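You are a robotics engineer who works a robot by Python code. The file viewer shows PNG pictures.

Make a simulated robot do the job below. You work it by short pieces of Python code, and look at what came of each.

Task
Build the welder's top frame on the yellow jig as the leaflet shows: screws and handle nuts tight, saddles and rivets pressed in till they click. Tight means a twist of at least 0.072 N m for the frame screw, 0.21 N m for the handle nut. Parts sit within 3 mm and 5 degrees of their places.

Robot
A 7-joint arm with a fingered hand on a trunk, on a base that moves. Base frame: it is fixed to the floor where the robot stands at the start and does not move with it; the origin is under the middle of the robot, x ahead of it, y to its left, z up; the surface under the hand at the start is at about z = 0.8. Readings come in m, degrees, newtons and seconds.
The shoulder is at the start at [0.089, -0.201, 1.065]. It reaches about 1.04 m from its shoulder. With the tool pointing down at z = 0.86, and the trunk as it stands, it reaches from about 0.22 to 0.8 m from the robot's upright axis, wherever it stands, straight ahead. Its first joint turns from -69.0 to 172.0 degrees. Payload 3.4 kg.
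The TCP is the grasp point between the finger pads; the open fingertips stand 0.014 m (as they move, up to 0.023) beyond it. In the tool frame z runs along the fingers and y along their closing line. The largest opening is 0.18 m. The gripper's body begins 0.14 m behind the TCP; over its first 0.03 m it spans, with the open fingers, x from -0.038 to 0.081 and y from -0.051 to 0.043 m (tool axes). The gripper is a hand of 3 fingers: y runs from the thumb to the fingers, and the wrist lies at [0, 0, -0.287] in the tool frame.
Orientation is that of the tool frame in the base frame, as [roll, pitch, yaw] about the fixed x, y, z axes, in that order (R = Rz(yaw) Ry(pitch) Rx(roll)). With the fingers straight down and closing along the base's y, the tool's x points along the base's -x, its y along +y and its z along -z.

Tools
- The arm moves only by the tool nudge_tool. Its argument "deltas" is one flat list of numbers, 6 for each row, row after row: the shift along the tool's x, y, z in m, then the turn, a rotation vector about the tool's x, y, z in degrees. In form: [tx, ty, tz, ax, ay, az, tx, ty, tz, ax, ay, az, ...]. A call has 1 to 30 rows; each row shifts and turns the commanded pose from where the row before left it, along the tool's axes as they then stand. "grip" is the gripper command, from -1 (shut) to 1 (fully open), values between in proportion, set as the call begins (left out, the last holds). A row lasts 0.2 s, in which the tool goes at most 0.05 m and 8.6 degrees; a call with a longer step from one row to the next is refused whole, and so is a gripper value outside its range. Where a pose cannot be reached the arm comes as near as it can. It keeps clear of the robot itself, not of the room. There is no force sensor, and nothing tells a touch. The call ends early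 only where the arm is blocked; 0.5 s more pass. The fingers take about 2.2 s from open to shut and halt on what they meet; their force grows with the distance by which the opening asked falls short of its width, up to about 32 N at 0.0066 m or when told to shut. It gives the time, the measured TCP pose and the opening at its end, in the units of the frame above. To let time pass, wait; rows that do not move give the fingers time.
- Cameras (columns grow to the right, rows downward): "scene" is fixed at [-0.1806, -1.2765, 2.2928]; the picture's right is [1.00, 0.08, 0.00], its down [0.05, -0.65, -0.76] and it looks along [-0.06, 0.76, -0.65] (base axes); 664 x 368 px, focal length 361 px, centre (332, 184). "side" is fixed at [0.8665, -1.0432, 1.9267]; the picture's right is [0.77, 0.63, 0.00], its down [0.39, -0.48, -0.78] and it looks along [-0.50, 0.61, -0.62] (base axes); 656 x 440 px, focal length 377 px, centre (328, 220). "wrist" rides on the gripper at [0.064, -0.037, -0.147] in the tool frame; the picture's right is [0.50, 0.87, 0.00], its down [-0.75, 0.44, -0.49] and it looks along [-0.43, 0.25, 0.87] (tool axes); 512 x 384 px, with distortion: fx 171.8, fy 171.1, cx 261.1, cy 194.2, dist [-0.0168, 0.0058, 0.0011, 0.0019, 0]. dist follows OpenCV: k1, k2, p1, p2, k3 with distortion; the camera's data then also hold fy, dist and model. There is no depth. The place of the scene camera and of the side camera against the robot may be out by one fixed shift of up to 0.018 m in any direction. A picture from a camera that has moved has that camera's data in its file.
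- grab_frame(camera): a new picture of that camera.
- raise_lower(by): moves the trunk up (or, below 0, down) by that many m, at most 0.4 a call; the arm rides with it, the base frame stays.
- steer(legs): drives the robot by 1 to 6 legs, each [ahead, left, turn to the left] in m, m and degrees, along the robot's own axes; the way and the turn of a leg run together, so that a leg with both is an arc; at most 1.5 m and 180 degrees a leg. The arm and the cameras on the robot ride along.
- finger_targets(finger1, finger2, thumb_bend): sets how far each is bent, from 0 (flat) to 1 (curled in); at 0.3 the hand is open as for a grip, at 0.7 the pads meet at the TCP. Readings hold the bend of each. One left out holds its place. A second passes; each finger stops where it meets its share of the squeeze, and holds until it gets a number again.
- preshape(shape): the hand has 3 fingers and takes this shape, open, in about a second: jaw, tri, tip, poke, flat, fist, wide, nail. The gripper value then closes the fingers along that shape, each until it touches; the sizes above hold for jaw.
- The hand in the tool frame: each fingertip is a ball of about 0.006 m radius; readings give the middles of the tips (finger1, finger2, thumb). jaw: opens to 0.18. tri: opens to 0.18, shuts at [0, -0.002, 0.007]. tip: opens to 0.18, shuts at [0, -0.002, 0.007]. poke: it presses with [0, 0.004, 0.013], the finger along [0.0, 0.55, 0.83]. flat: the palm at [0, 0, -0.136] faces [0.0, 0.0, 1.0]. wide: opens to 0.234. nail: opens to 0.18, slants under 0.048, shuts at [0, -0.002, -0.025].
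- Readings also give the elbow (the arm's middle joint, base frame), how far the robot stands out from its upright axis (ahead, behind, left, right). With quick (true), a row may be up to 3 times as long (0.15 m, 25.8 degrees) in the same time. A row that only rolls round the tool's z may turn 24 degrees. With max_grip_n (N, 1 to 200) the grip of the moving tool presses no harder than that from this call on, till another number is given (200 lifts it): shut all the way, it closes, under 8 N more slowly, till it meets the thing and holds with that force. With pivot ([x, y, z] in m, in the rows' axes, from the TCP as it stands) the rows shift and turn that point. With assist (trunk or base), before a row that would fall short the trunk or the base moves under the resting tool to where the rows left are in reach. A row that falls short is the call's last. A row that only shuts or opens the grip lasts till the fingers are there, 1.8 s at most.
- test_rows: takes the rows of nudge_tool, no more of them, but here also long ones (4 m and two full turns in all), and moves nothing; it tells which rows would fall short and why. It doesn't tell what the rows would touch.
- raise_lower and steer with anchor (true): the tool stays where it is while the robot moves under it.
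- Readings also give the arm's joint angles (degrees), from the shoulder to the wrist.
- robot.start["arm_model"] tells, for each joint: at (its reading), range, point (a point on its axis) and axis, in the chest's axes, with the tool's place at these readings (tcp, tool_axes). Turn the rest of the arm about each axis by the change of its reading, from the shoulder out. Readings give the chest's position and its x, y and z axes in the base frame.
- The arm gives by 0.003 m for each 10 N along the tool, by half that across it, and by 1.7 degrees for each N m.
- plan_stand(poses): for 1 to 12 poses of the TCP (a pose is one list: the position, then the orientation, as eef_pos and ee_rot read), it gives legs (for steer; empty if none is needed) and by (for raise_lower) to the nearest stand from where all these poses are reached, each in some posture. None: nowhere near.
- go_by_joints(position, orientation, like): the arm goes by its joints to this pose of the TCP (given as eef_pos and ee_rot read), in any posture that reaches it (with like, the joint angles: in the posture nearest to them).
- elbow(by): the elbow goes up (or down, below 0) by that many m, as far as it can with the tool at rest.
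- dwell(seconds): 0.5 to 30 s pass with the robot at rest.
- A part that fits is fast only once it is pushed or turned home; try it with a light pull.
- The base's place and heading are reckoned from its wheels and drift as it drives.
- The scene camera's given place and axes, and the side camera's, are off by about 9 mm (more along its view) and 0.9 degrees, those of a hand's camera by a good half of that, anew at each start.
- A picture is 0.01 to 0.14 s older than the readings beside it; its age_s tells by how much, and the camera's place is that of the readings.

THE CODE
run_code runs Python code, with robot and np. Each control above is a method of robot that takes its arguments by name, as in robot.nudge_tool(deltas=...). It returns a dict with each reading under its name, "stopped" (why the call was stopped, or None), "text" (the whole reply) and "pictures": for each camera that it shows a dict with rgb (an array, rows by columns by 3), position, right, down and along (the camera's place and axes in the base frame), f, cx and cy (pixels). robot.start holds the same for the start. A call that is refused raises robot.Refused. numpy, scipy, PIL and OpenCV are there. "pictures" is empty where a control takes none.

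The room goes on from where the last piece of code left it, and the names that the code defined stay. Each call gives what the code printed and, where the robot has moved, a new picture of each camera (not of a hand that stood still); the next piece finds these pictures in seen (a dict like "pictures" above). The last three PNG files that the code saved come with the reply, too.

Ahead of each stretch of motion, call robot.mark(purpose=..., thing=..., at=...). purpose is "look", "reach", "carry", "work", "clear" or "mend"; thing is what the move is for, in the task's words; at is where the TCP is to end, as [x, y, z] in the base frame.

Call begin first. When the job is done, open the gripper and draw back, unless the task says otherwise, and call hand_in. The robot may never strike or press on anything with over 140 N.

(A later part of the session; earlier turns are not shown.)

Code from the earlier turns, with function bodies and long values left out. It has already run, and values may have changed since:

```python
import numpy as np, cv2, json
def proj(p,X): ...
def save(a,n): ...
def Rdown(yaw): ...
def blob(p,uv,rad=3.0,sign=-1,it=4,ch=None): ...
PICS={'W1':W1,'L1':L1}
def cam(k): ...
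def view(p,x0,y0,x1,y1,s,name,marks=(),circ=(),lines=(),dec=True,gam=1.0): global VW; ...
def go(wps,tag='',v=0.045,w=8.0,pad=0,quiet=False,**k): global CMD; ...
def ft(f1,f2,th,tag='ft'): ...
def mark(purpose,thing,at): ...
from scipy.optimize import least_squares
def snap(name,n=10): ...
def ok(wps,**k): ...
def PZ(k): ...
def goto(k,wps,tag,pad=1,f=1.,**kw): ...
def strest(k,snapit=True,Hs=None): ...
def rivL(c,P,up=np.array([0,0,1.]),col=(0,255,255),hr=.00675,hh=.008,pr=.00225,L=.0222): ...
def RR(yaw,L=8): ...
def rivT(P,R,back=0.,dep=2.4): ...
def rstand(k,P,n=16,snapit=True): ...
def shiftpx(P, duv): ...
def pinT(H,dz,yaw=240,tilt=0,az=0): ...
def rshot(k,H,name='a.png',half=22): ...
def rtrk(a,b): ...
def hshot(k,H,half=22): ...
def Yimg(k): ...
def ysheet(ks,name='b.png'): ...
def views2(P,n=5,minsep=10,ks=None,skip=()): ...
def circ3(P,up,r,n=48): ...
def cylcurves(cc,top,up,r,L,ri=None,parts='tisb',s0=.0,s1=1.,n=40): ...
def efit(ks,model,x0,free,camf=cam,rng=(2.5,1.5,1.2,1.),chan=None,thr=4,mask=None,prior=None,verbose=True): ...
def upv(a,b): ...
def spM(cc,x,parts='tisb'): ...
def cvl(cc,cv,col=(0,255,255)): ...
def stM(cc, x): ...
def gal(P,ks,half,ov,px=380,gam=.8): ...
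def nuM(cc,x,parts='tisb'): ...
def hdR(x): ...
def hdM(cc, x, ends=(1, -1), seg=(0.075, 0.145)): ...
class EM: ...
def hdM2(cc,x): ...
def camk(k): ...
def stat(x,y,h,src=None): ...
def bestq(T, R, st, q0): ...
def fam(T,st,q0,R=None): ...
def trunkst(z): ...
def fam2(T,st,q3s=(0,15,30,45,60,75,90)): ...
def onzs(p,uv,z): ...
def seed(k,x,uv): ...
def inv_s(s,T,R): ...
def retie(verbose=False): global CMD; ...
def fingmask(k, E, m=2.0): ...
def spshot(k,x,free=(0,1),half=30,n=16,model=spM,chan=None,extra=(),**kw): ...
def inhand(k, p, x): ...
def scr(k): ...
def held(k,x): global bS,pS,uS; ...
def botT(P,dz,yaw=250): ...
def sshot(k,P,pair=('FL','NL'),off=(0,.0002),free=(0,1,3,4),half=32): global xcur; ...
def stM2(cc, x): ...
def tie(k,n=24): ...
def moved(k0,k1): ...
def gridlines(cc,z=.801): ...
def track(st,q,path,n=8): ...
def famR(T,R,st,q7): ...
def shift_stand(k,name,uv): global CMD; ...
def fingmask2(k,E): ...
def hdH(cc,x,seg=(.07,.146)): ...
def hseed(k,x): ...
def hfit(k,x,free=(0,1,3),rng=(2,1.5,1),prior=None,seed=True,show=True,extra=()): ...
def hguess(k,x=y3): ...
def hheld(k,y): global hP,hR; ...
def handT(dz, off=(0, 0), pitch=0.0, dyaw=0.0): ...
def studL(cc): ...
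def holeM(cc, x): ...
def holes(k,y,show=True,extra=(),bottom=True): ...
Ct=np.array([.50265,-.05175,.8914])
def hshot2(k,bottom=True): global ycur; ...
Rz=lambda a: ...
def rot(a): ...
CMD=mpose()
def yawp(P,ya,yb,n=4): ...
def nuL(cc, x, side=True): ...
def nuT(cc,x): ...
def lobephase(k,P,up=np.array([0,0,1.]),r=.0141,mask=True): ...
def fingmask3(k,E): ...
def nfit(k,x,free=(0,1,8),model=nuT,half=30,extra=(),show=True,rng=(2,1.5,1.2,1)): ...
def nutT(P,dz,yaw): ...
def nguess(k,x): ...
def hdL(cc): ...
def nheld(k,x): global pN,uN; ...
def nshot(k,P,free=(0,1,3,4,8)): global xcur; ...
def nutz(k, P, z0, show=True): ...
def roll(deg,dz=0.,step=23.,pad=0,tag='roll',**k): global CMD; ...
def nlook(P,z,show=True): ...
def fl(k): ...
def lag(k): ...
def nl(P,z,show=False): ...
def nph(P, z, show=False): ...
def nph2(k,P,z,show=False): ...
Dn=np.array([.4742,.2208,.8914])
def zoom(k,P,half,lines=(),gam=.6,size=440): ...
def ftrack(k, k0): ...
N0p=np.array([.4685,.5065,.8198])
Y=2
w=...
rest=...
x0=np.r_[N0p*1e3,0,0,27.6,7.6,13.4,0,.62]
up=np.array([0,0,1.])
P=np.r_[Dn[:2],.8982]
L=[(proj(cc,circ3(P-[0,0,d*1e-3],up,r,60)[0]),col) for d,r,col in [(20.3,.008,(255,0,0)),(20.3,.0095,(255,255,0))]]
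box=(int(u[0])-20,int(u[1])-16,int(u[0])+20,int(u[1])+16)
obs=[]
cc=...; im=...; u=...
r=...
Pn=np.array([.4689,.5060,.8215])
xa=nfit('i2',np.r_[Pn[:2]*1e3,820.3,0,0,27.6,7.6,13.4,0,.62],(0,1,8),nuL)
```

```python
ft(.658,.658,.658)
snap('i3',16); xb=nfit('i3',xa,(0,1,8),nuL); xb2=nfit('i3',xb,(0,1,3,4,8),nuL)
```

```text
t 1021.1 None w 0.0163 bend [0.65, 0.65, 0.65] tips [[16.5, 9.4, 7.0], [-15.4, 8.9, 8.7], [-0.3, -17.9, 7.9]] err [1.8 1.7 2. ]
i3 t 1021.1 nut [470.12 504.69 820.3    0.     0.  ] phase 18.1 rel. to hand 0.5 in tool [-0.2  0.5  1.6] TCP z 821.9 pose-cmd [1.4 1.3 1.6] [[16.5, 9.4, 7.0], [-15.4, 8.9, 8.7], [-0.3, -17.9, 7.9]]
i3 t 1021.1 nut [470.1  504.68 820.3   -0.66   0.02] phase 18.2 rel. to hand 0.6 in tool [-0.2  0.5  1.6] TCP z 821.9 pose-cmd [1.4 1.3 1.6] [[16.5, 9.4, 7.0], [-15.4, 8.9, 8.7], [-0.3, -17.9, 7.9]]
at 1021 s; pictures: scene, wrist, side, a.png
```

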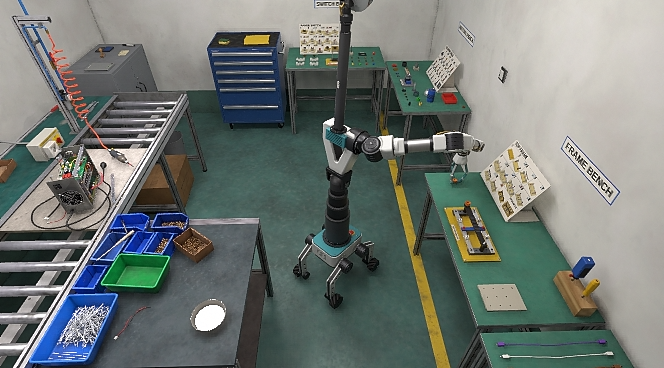

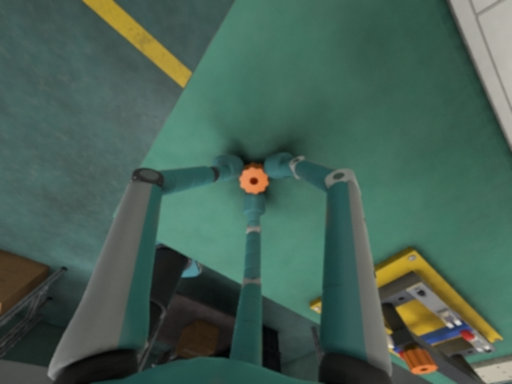

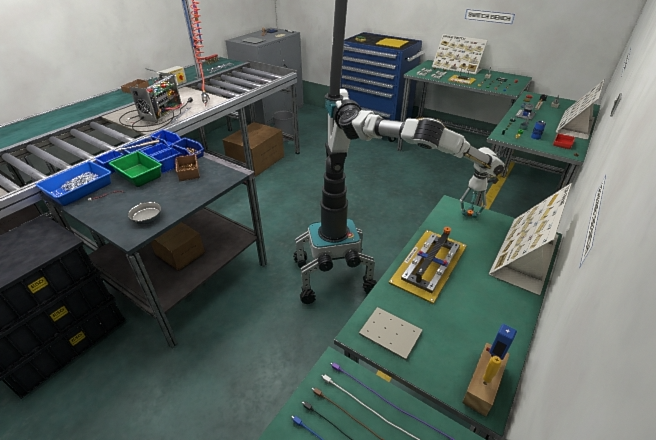

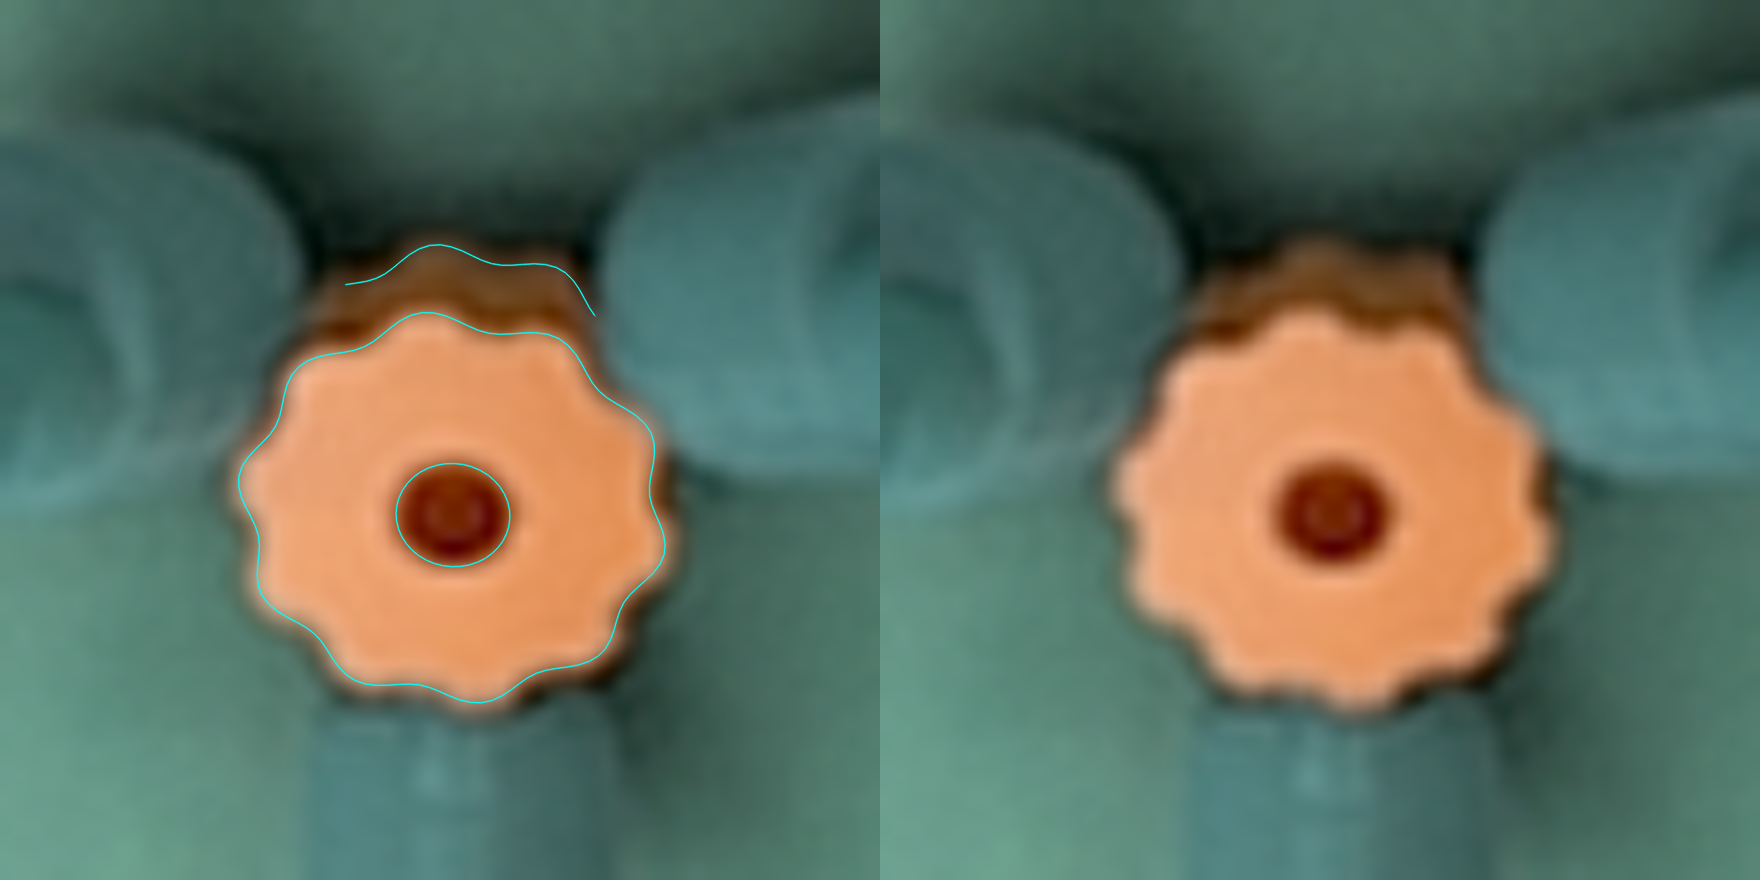

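```python
nheld('i3',xb); HN=.0200; x2=xb.copy()
o=np.array([.0013,.0017,.001])
w=[(CMD[0]+[0,-.003,.024],Rdown(18.5),.012),(np.array([.474,.43,.91]),Rdown(25)),(np.array([.481,.30,.95]),Rdown(35)),(np.array([.498,.02,.958]),Rdown(58)),(np.r_[Ct[:2],.956]-o,Rdown(65),.035)]
assert ok(w)
mark('carry','handle nut',Ct+[0,0,.013])
go(w,'cnut',pad=1)
nshot('i4',Ct)
cc=cam('i4'); save(np.hstack([zoom('i4',Ct,16,studL(cc)+hdL(cc),size=880),zoom('i4',Ct,16,size=880)]),'b.png')
```

```text
t 1025.6 pos [504.3 -52.3 955.3] w 0.0159 q [ -48   68   90   60 -123  112 -163] err [3.  1.2 0.3] [0.12 0.13 0.28]
i4 t 1025.6 JcLf-JcRf:35 JcRn-JcLn:22  pose [503.4 -52.6 956.1] pose-cmd [2.1 0.8 1.1] [[16.5, 9.4, 7.0], [-16.7, 9.8, 7.2], [-0.4, -18.4, 6.8]]
i4 t 1025.6 nut [503.86 -52.99 954.42   0.72   0.07] phase 29.6 rel. to hand 0.4 in tool [-0.1  0.6  1.6] TCP z 956.1 pose-cmd [2.1 0.8 1.1] [[16.5, 9.4, 7.0], [-16.7, 9.8, 7.2], [-0.4, -18.4, 6.8]]
bore minus stud [ 0.97 -1.27 44.22] top minus stud [ 1.21 -1.24] q [-47.6, 67.8, 90.3, 59.6, -122.9, 112.4, -163.0] {'NR': array([451.3, -57.8]), 'FR': array([554.7, -46.7])}
at 1026 s; pictures: scene, wrist, side, a.png, b.png
```

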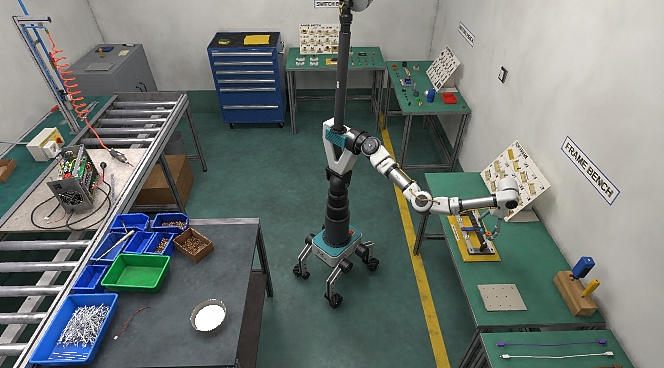

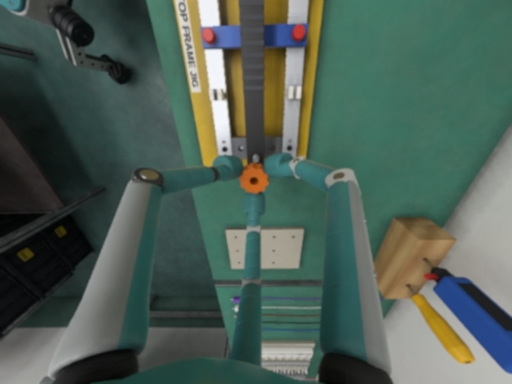

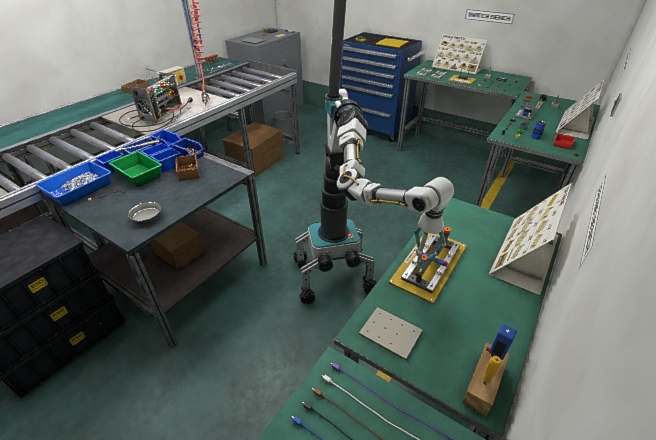

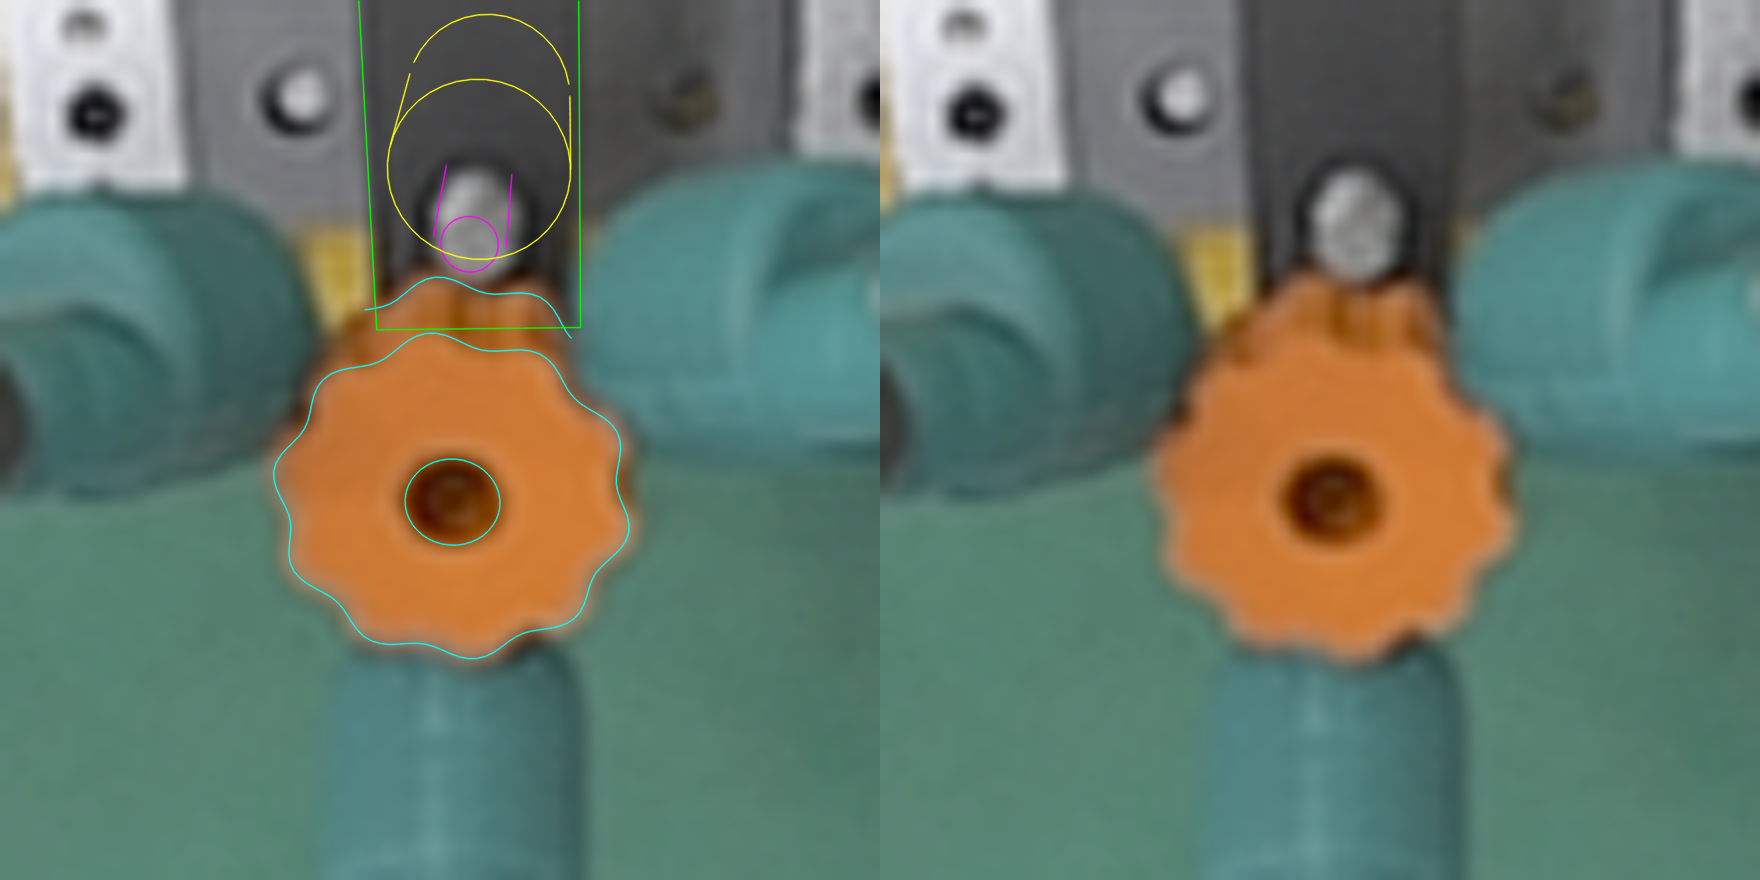

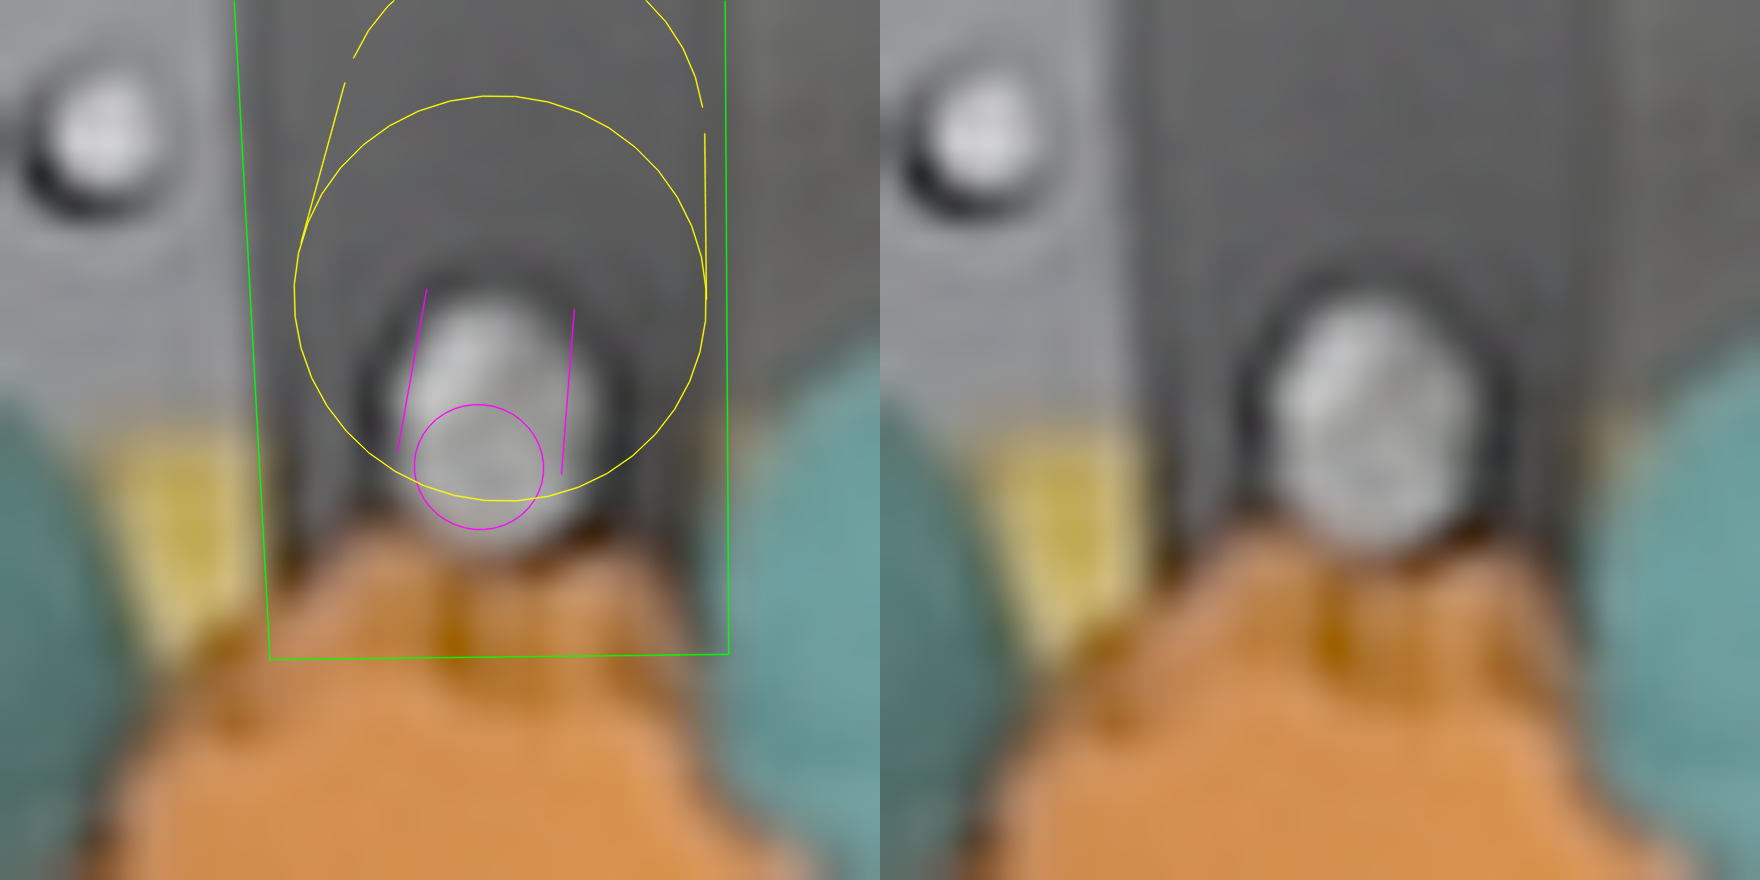

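```python
Cn=np.array([.5031,-.0520,.8914])
nheld('i4',xcur); uN=np.array([0,0,-1.])
T,R=nutT(Cn,3.0,65.3); print(T)
goto('i4',[(T+[0,0,.012],R,.02),(T,R,.006)],'cnut',pad=1)
nshot('i5',Cn,(0,1,8))
```

```text
[ 0.50264119 -0.05165     0.91603894]
t 1027.0 pos [502.1 -50.4 915.8] w 0.0159 q [ -46   65   85   61 -121  108 -162] err [1.6 2.1 0.8] [ 0.08 -0.04  0.16]
i5 t 1027.0 JcLf-JcRf:32 JcRf-JcRn:37 JcRn-JcLn:19  pose [502.6 -51.  916.2] pose-cmd [2.  1.4 1.2] [[16.5, 9.4, 7.0], [-16.7, 9.8, 7.2], [-0.4, -18.4, 6.8]]
i5 t 1027.0 nut [503.02 -51.35 914.59  -0.36  -0.04] phase 28.9 rel. to hand 35.7 in tool [-0.1  0.5  1.6] TCP z 916.2 pose-cmd [2.  1.4 1.2] [[16.5, 9.4, 7.0], [-16.7, 9.8, 7.2], [-0.4, -18.4, 6.8]]
bore minus stud [0.04 0.67 4.39] top minus stud [-0.08  0.65] q [-46.1, 65.2, 84.6, 60.8, -121.0, 107.7, -161.9] {'FR': array([553.6, -46.6])}
at 1027 s; pictures: scene, wrist, side, a.png
```

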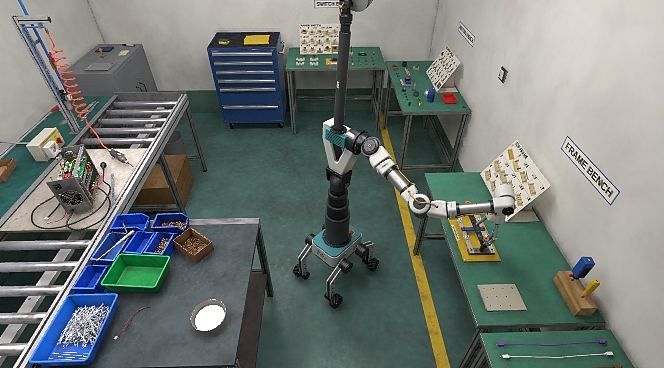

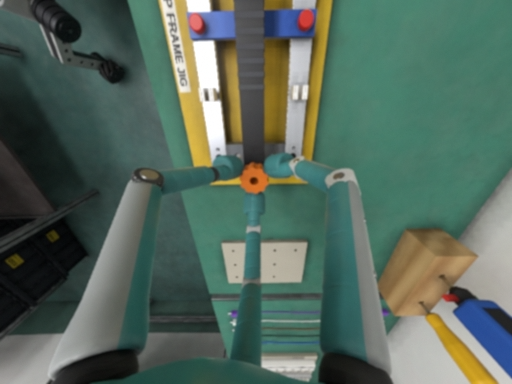

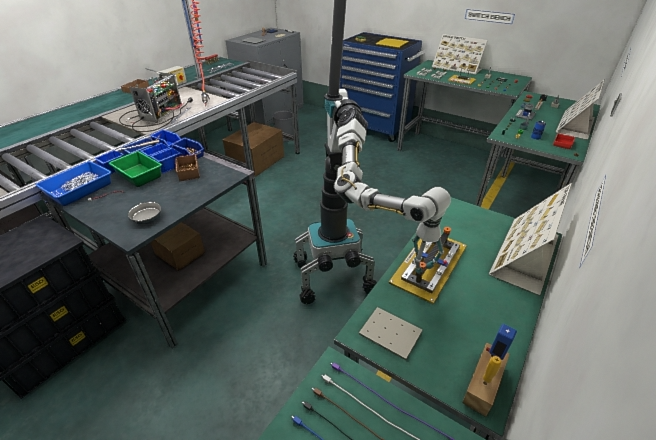

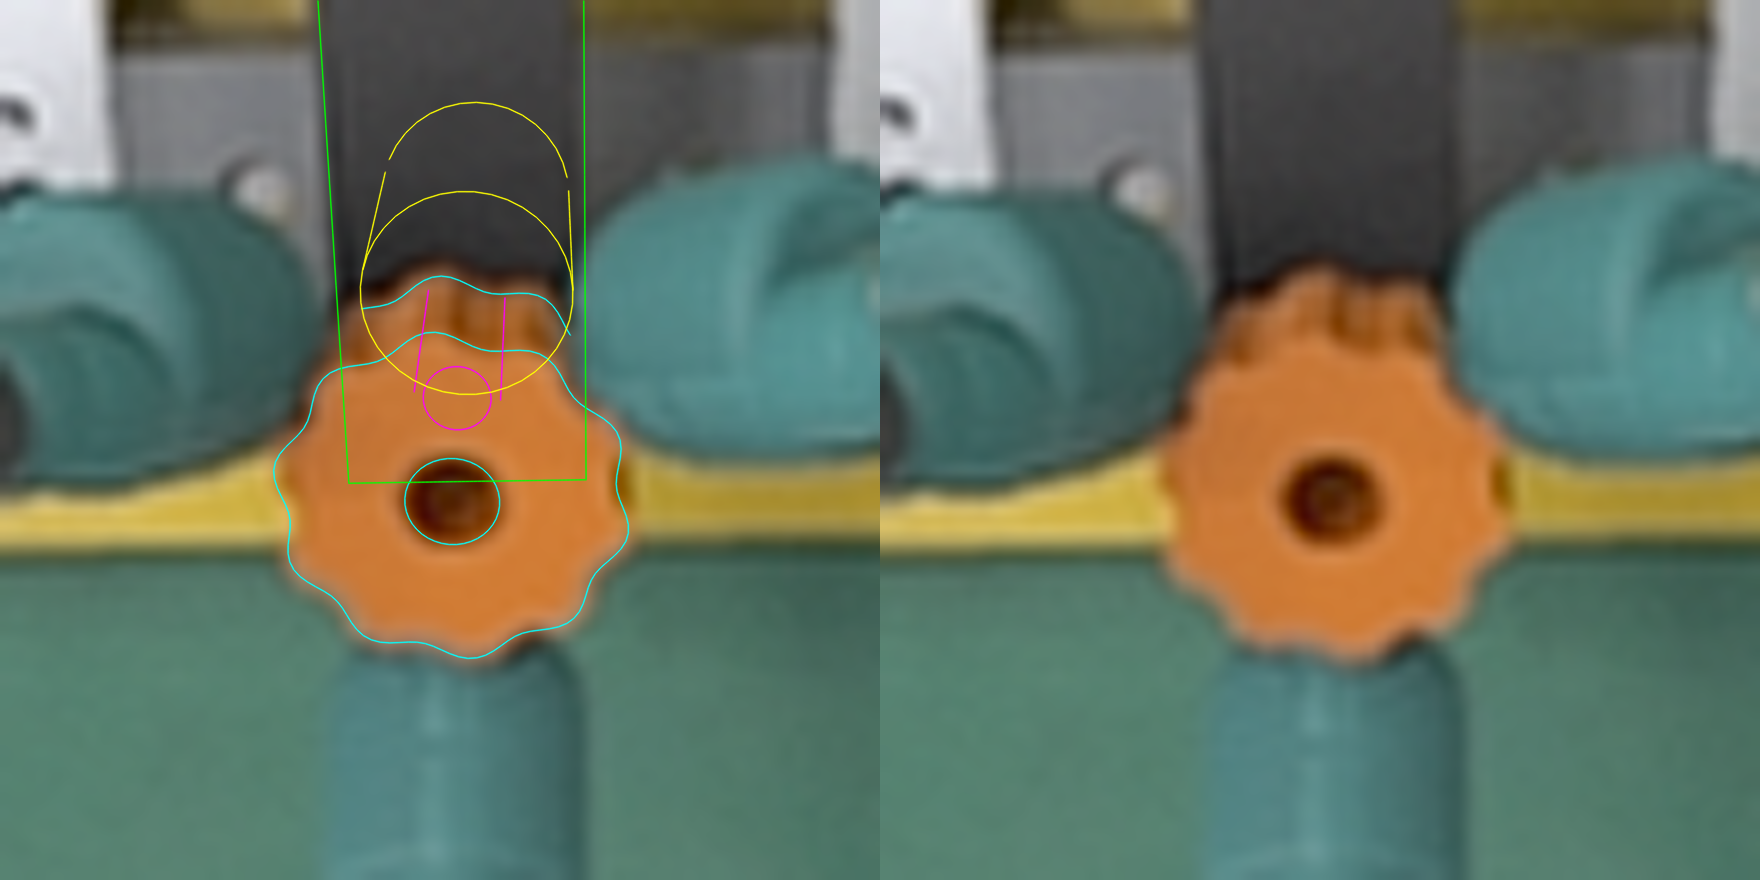

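```python
nheld('i5',xcur); uN=np.array([0,0,-1.])
T,R=nutT(Cn,-3.5,65.3)
goto('i5',[(T,R,.003)],'inut',pad=0)
nshot('i6',Cn,(0,1,8))
e=(PZ('i6')[0]-CMD[0])[2]*1e3
if e<2.2:
    go([(CMD[0]-[0,0,.0062],CMD[1],.003)],'inut',pad=0); nshot('i7',Cn,(0,1,8))
```

```text
t 1028.1 pos [503.5 -52.1 909.4] w 0.0119 q [ -46   65   84   60 -121  107 -163] err [2.8 1.1 1.1] [ 0.12 -0.4   0.33]
i6 t 1028.1 JcLf-JcRf:32 JcRf-JcRn:38 JcRn-JcLn:20  pose [503.1 -52.1 909.6] pose-cmd [2.5 1.  1.2] [[13.7, 7.2, 6.0], [-13.3, 7.1, 6.3], [-0.6, -15.4, 6.8]]
i6 t 1028.1 nut [502.74 -52.09 907.92  -0.22  -0.05] phase 30.3 rel. to hand 0.7 in tool [-0.1 -0.4  1.6] TCP z 909.6 pose-cmd [2.5 1.  1.2] [[13.7, 7.2, 6.0], [-13.3, 7.1, 6.3], [-0.6, -15.4, 6.8]]
bore minus stud [-0.29 -0.07 -2.28] top minus stud [-0.36 -0.09] q [-45.9, 65.1, 83.7, 60.4, -120.7, 106.9, -162.6] {'FR': array([553.6, -46.2])}
t 1029.4 pos [503.1 -51.9 904.6] w 0.0157 q [ -46   65   83   60 -120  106 -162] err [2.4 1.3 2.5] [ 0.08 -0.49  0.33]
i7 t 1029.4 JcLf-JcRf:30 JcRf-JcRn:42 JcRn-JcLn:19  pose [502.6 -51.6 904.8] pose-cmd [2.  1.5 2.7] [[16.5, 9.0, 8.3], [-15.8, 8.8, 7.4], [0.2, -18.1, 7.4]]
i7 t 1029.4 nut [502.77 -52.19 903.14  -0.28  -0.02] phase 0.1 rel. to hand 6.5 in tool [-0.5  0.4  1.6] TCP z 904.8 pose-cmd [2.  1.5 2.7] [[16.5, 9.0, 8.3], [-15.8, 8.8, 7.4], [0.2, -18.1, 7.4]]
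bore minus stud [-0.24 -0.18 -7.06] top minus stud [-0.33 -0.19] q [-45.8, 64.8, 82.9, 60.5, -120.5, 106.3, -162.5] {}
at 1029 s; pictures: scene, wrist, side, a.png
```

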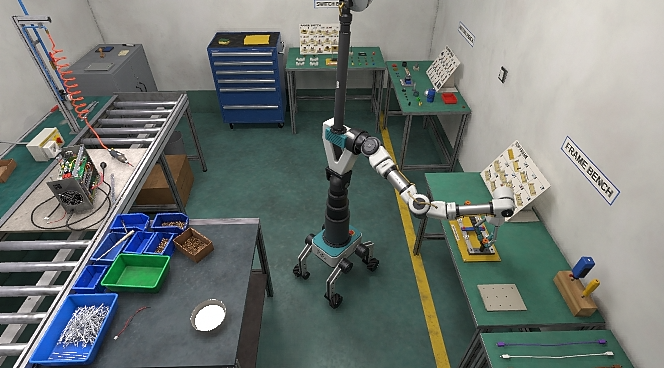

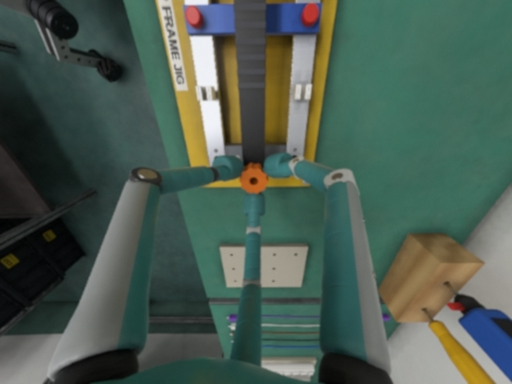

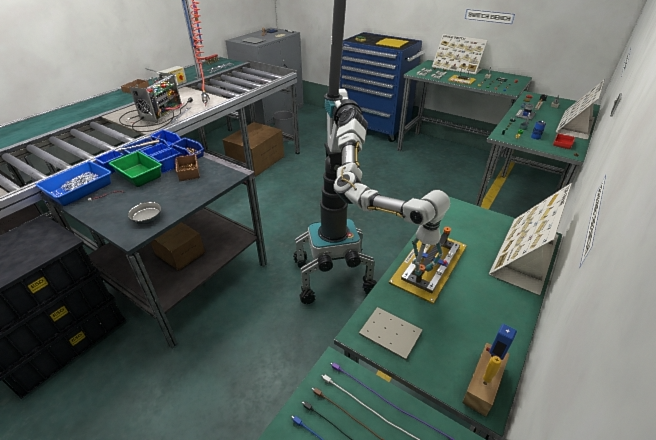

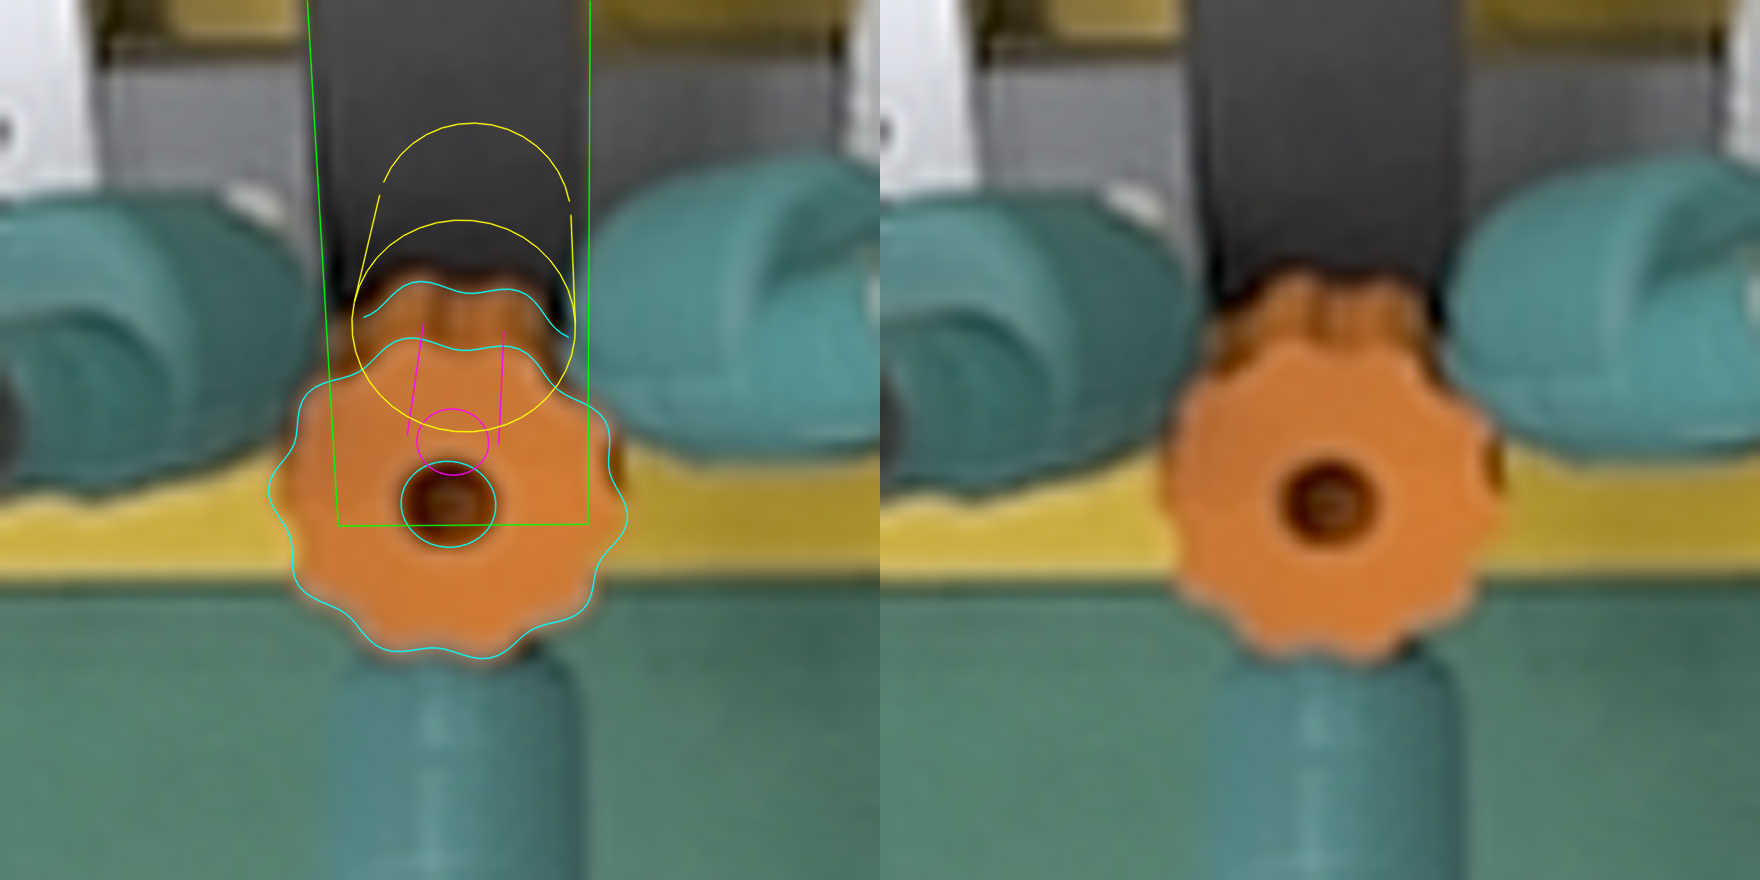

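```python
mark('work','handle nut',Cn+[0,0,.012])
r=roll(326,dz=0.3)
y=nlook(Cn,902.5)
```

```text
t 1033.2 pos [502.6 -51.8 903.5] q [ -38.6   64.    82.2   61.1 -126.8  109.4  161.8] err [1.9 1.4 1.7] [-0.29 -0.24  0.23]
h47 t 1033.2 top z 901.7 (by size 900.9) off axis [-0.2 -0.1] phase 4.4 rel 12.8 yaw 99.6 TCP-axis [ -0.4  -0.2 903.9] pose-cmd [2.1 1.  2. ] q7 161.8 [[16.2, 8.4, 8.1], [-14.3, 8.8, 8.5], [0.5, -17.9, 8.9]] [0.65, 0.65, 0.66]
at 1033 s; pictures: scene, wrist, side, a.png
```

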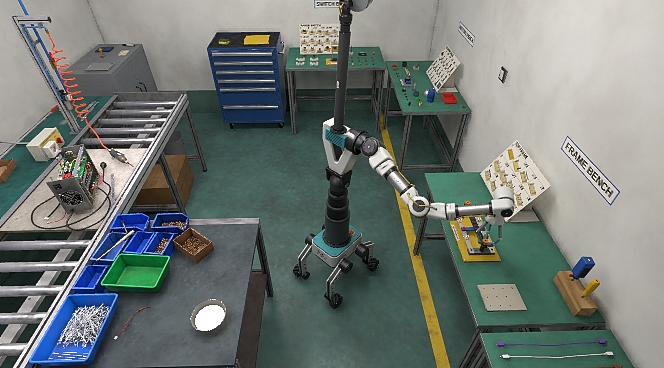

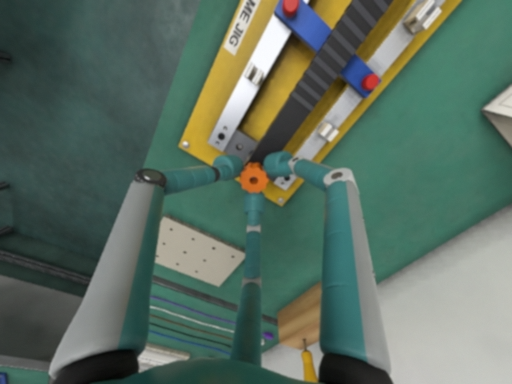

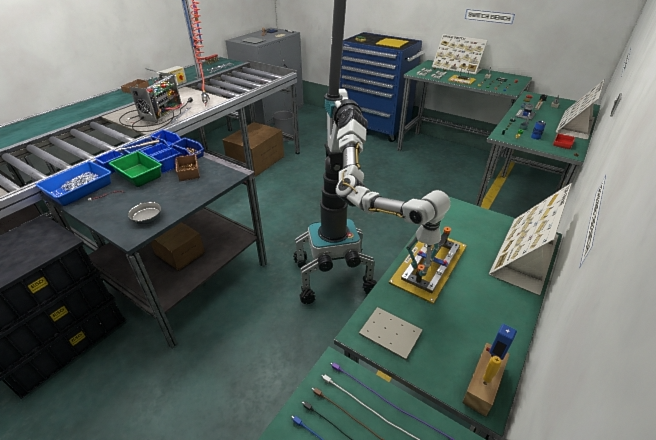

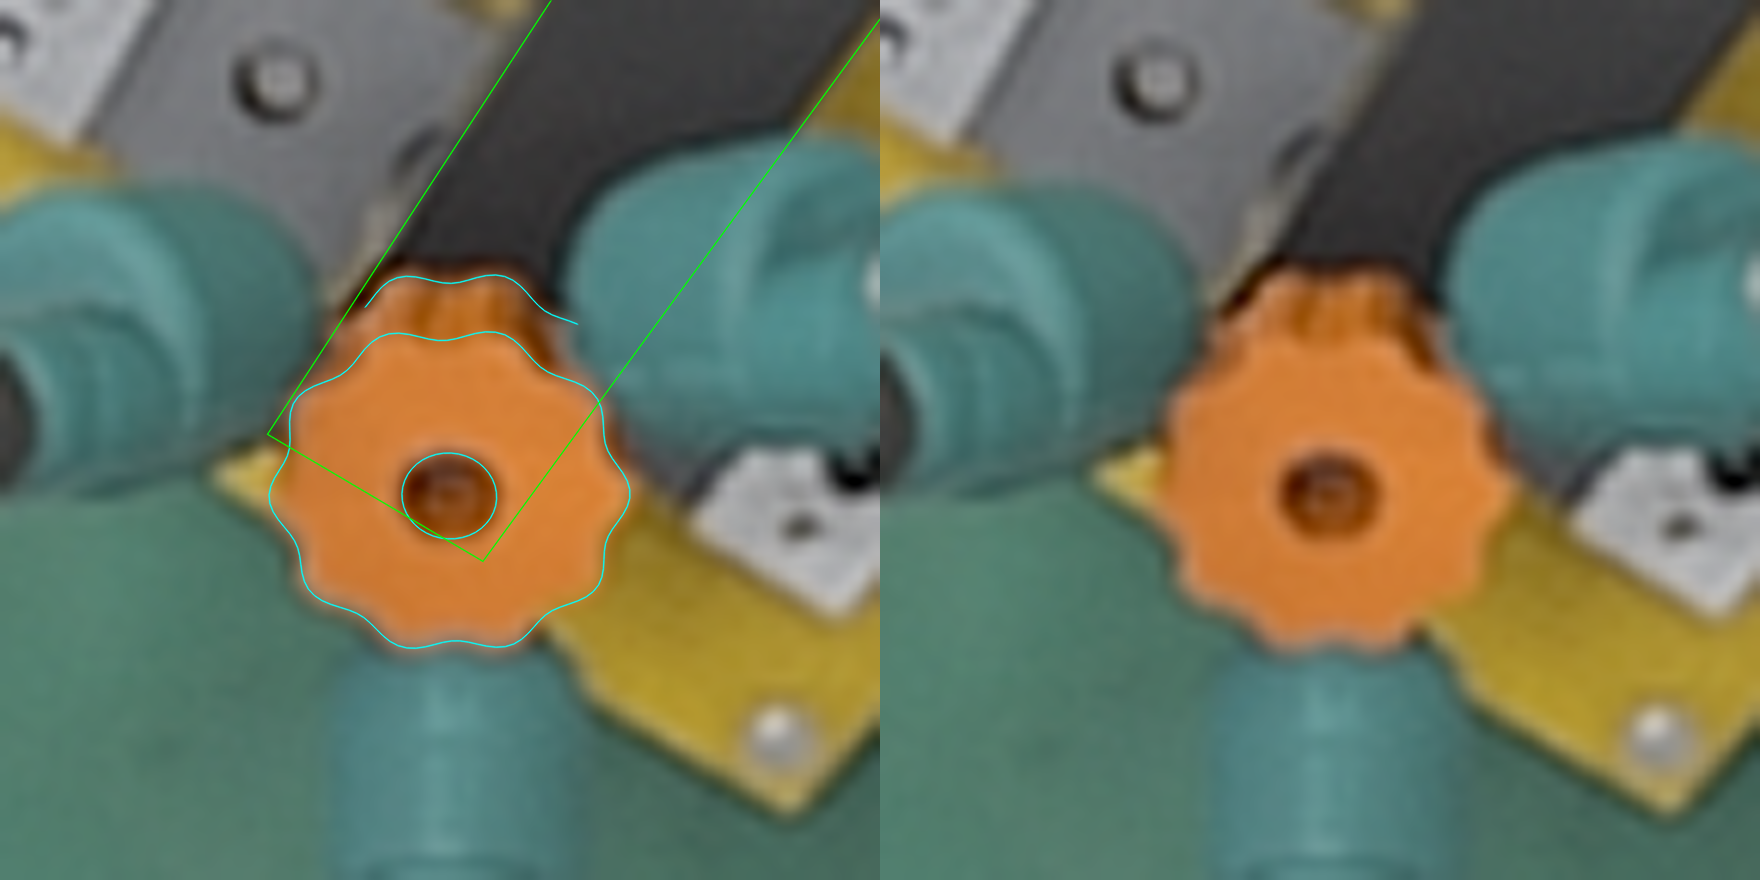

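```python
zt=901.7
for i in range(2):
    ft(.625,.625,.625)
    roll(-328,dz=-0.5 if i==0 else 0)
    ft(.662,.662,.662)
    y=nlook(Cn,zt,show=False)
    r=roll(330,dz=1.2)
    y=nlook(Cn,zt-1.1); zt=y[2]
    if r['stopped']: break
```

```text
t 1034.2 None w 0.0286 bend [0.61, 0.62, 0.62] tips [[21.9, 13.6, 8.0], [-22.0, 12.7, 8.2], [0.0, -25.6, 7.1]] err [1.3 2.  1.1]
t 1037.9 pos [503.1 -51.  903.2] q [ -54.8   65.5   83.9   59.8 -113.2  102.2 -162.5] err [2.4 2.2 0.8] [ 0.03 -0.36  0.13]
t 1039.0 None w 0.0148 bend [0.65, 0.65, 0.65] tips [[16.3, 9.5, 7.4], [-15.3, 9.1, 8.2], [-0.2, -17.3, 7.2]] err [ 0.1  1.7 -0.2]
h48 t 1039.0 top z 902.5 (by size 900.3) off axis [-0.3 -0. ] phase 3.4 rel 8.0 yaw 67.5 TCP-axis [ -1.2  -0.1 902.9] pose-cmd [1.2 1.  0.6] q7 -162.4 [[16.3, 9.5, 7.4], [-15.3, 9.1, 8.2], [-0.2, -17.3, 7.2]] [0.65, 0.65, 0.65]
t 1042.8 pos [502.  -51.9 902. ] q [ -35.1   63.3   81.7   61.8 -129.9  110.8  163.2] err [1.3 1.3 0.8] [-0.19 -0.21  0.03]
h49 t 1042.8 top z 901.0 (by size 899.1) off axis [-0.2 -0.1] phase 2.9 rel 13.6 yaw 97.3 TCP-axis [ -1.   -0.5 901.7] pose-cmd [1.4 0.6 0.5] q7 163.2 [[15.8, 8.3, 6.6], [-15.3, 9.1, 8.2], [-0.9, -15.4, 6.7]] [0.65, 0.65, 0.65]
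t 1043.9 None w 0.028 bend [0.62, 0.62, 0.61] tips [[22.0, 11.4, 7.0], [-20.5, 12.7, 7.0], [-0.2, -24.6, 6.5]] err [2.4 2.8 1.2]
t 1047.5 pos [502.9 -51.1 902.7] q [ -56.7   65.7   84.1   59.6 -111.7  101.4 -160.7] err [2.2 2.1 1.5] [ 0.07 -0.27  0.73]
t 1048.6 None w 0.0145 bend [0.65, 0.65, 0.66] tips [[15.9, 9.1, 8.4], [-15.8, 9.3, 7.9], [-0.5, -15.6, 8.2]] err [1.6 2.1 1.1]
h50 t 1048.6 top z 901.7 (by size 899.0) off axis [ 0.5 -0. ] phase 1.8 rel 8.0 yaw 65.8 TCP-axis [ -0.4   0.2 902.4] pose-cmd [2.  1.4 1.3] q7 -160.6 [[15.9, 9.1, 8.4], [-15.8, 9.3, 7.9], [-0.5, -15.6, 8.2]] [0.65, 0.65, 0.66]
t 1052.4 pos [502.1 -51.4 900.7] q [ -38.9   63.9   81.7   61.1 -126.4  109.   165.9] err [1.4 1.8 0.7] [-0.2  -0.1   0.43]
h51 t 1052.4 top z 901.0 (by size 898.9) off axis [-0.5 -0.3] phase 34.0 rel 10.2 yaw 95.7 TCP-axis [ -1.   -0.1 901.4] pose-cmd [1.4 1.  1.4] q7 165.9 [[15.9, 9.2, 8.3], [-15.8, 9.3, 7.9], [-0.9, -16.8, 7.7]] [0.65, 0.64, 0.66]
at 1052 s; pictures: scene, wrist, side, a.png
```

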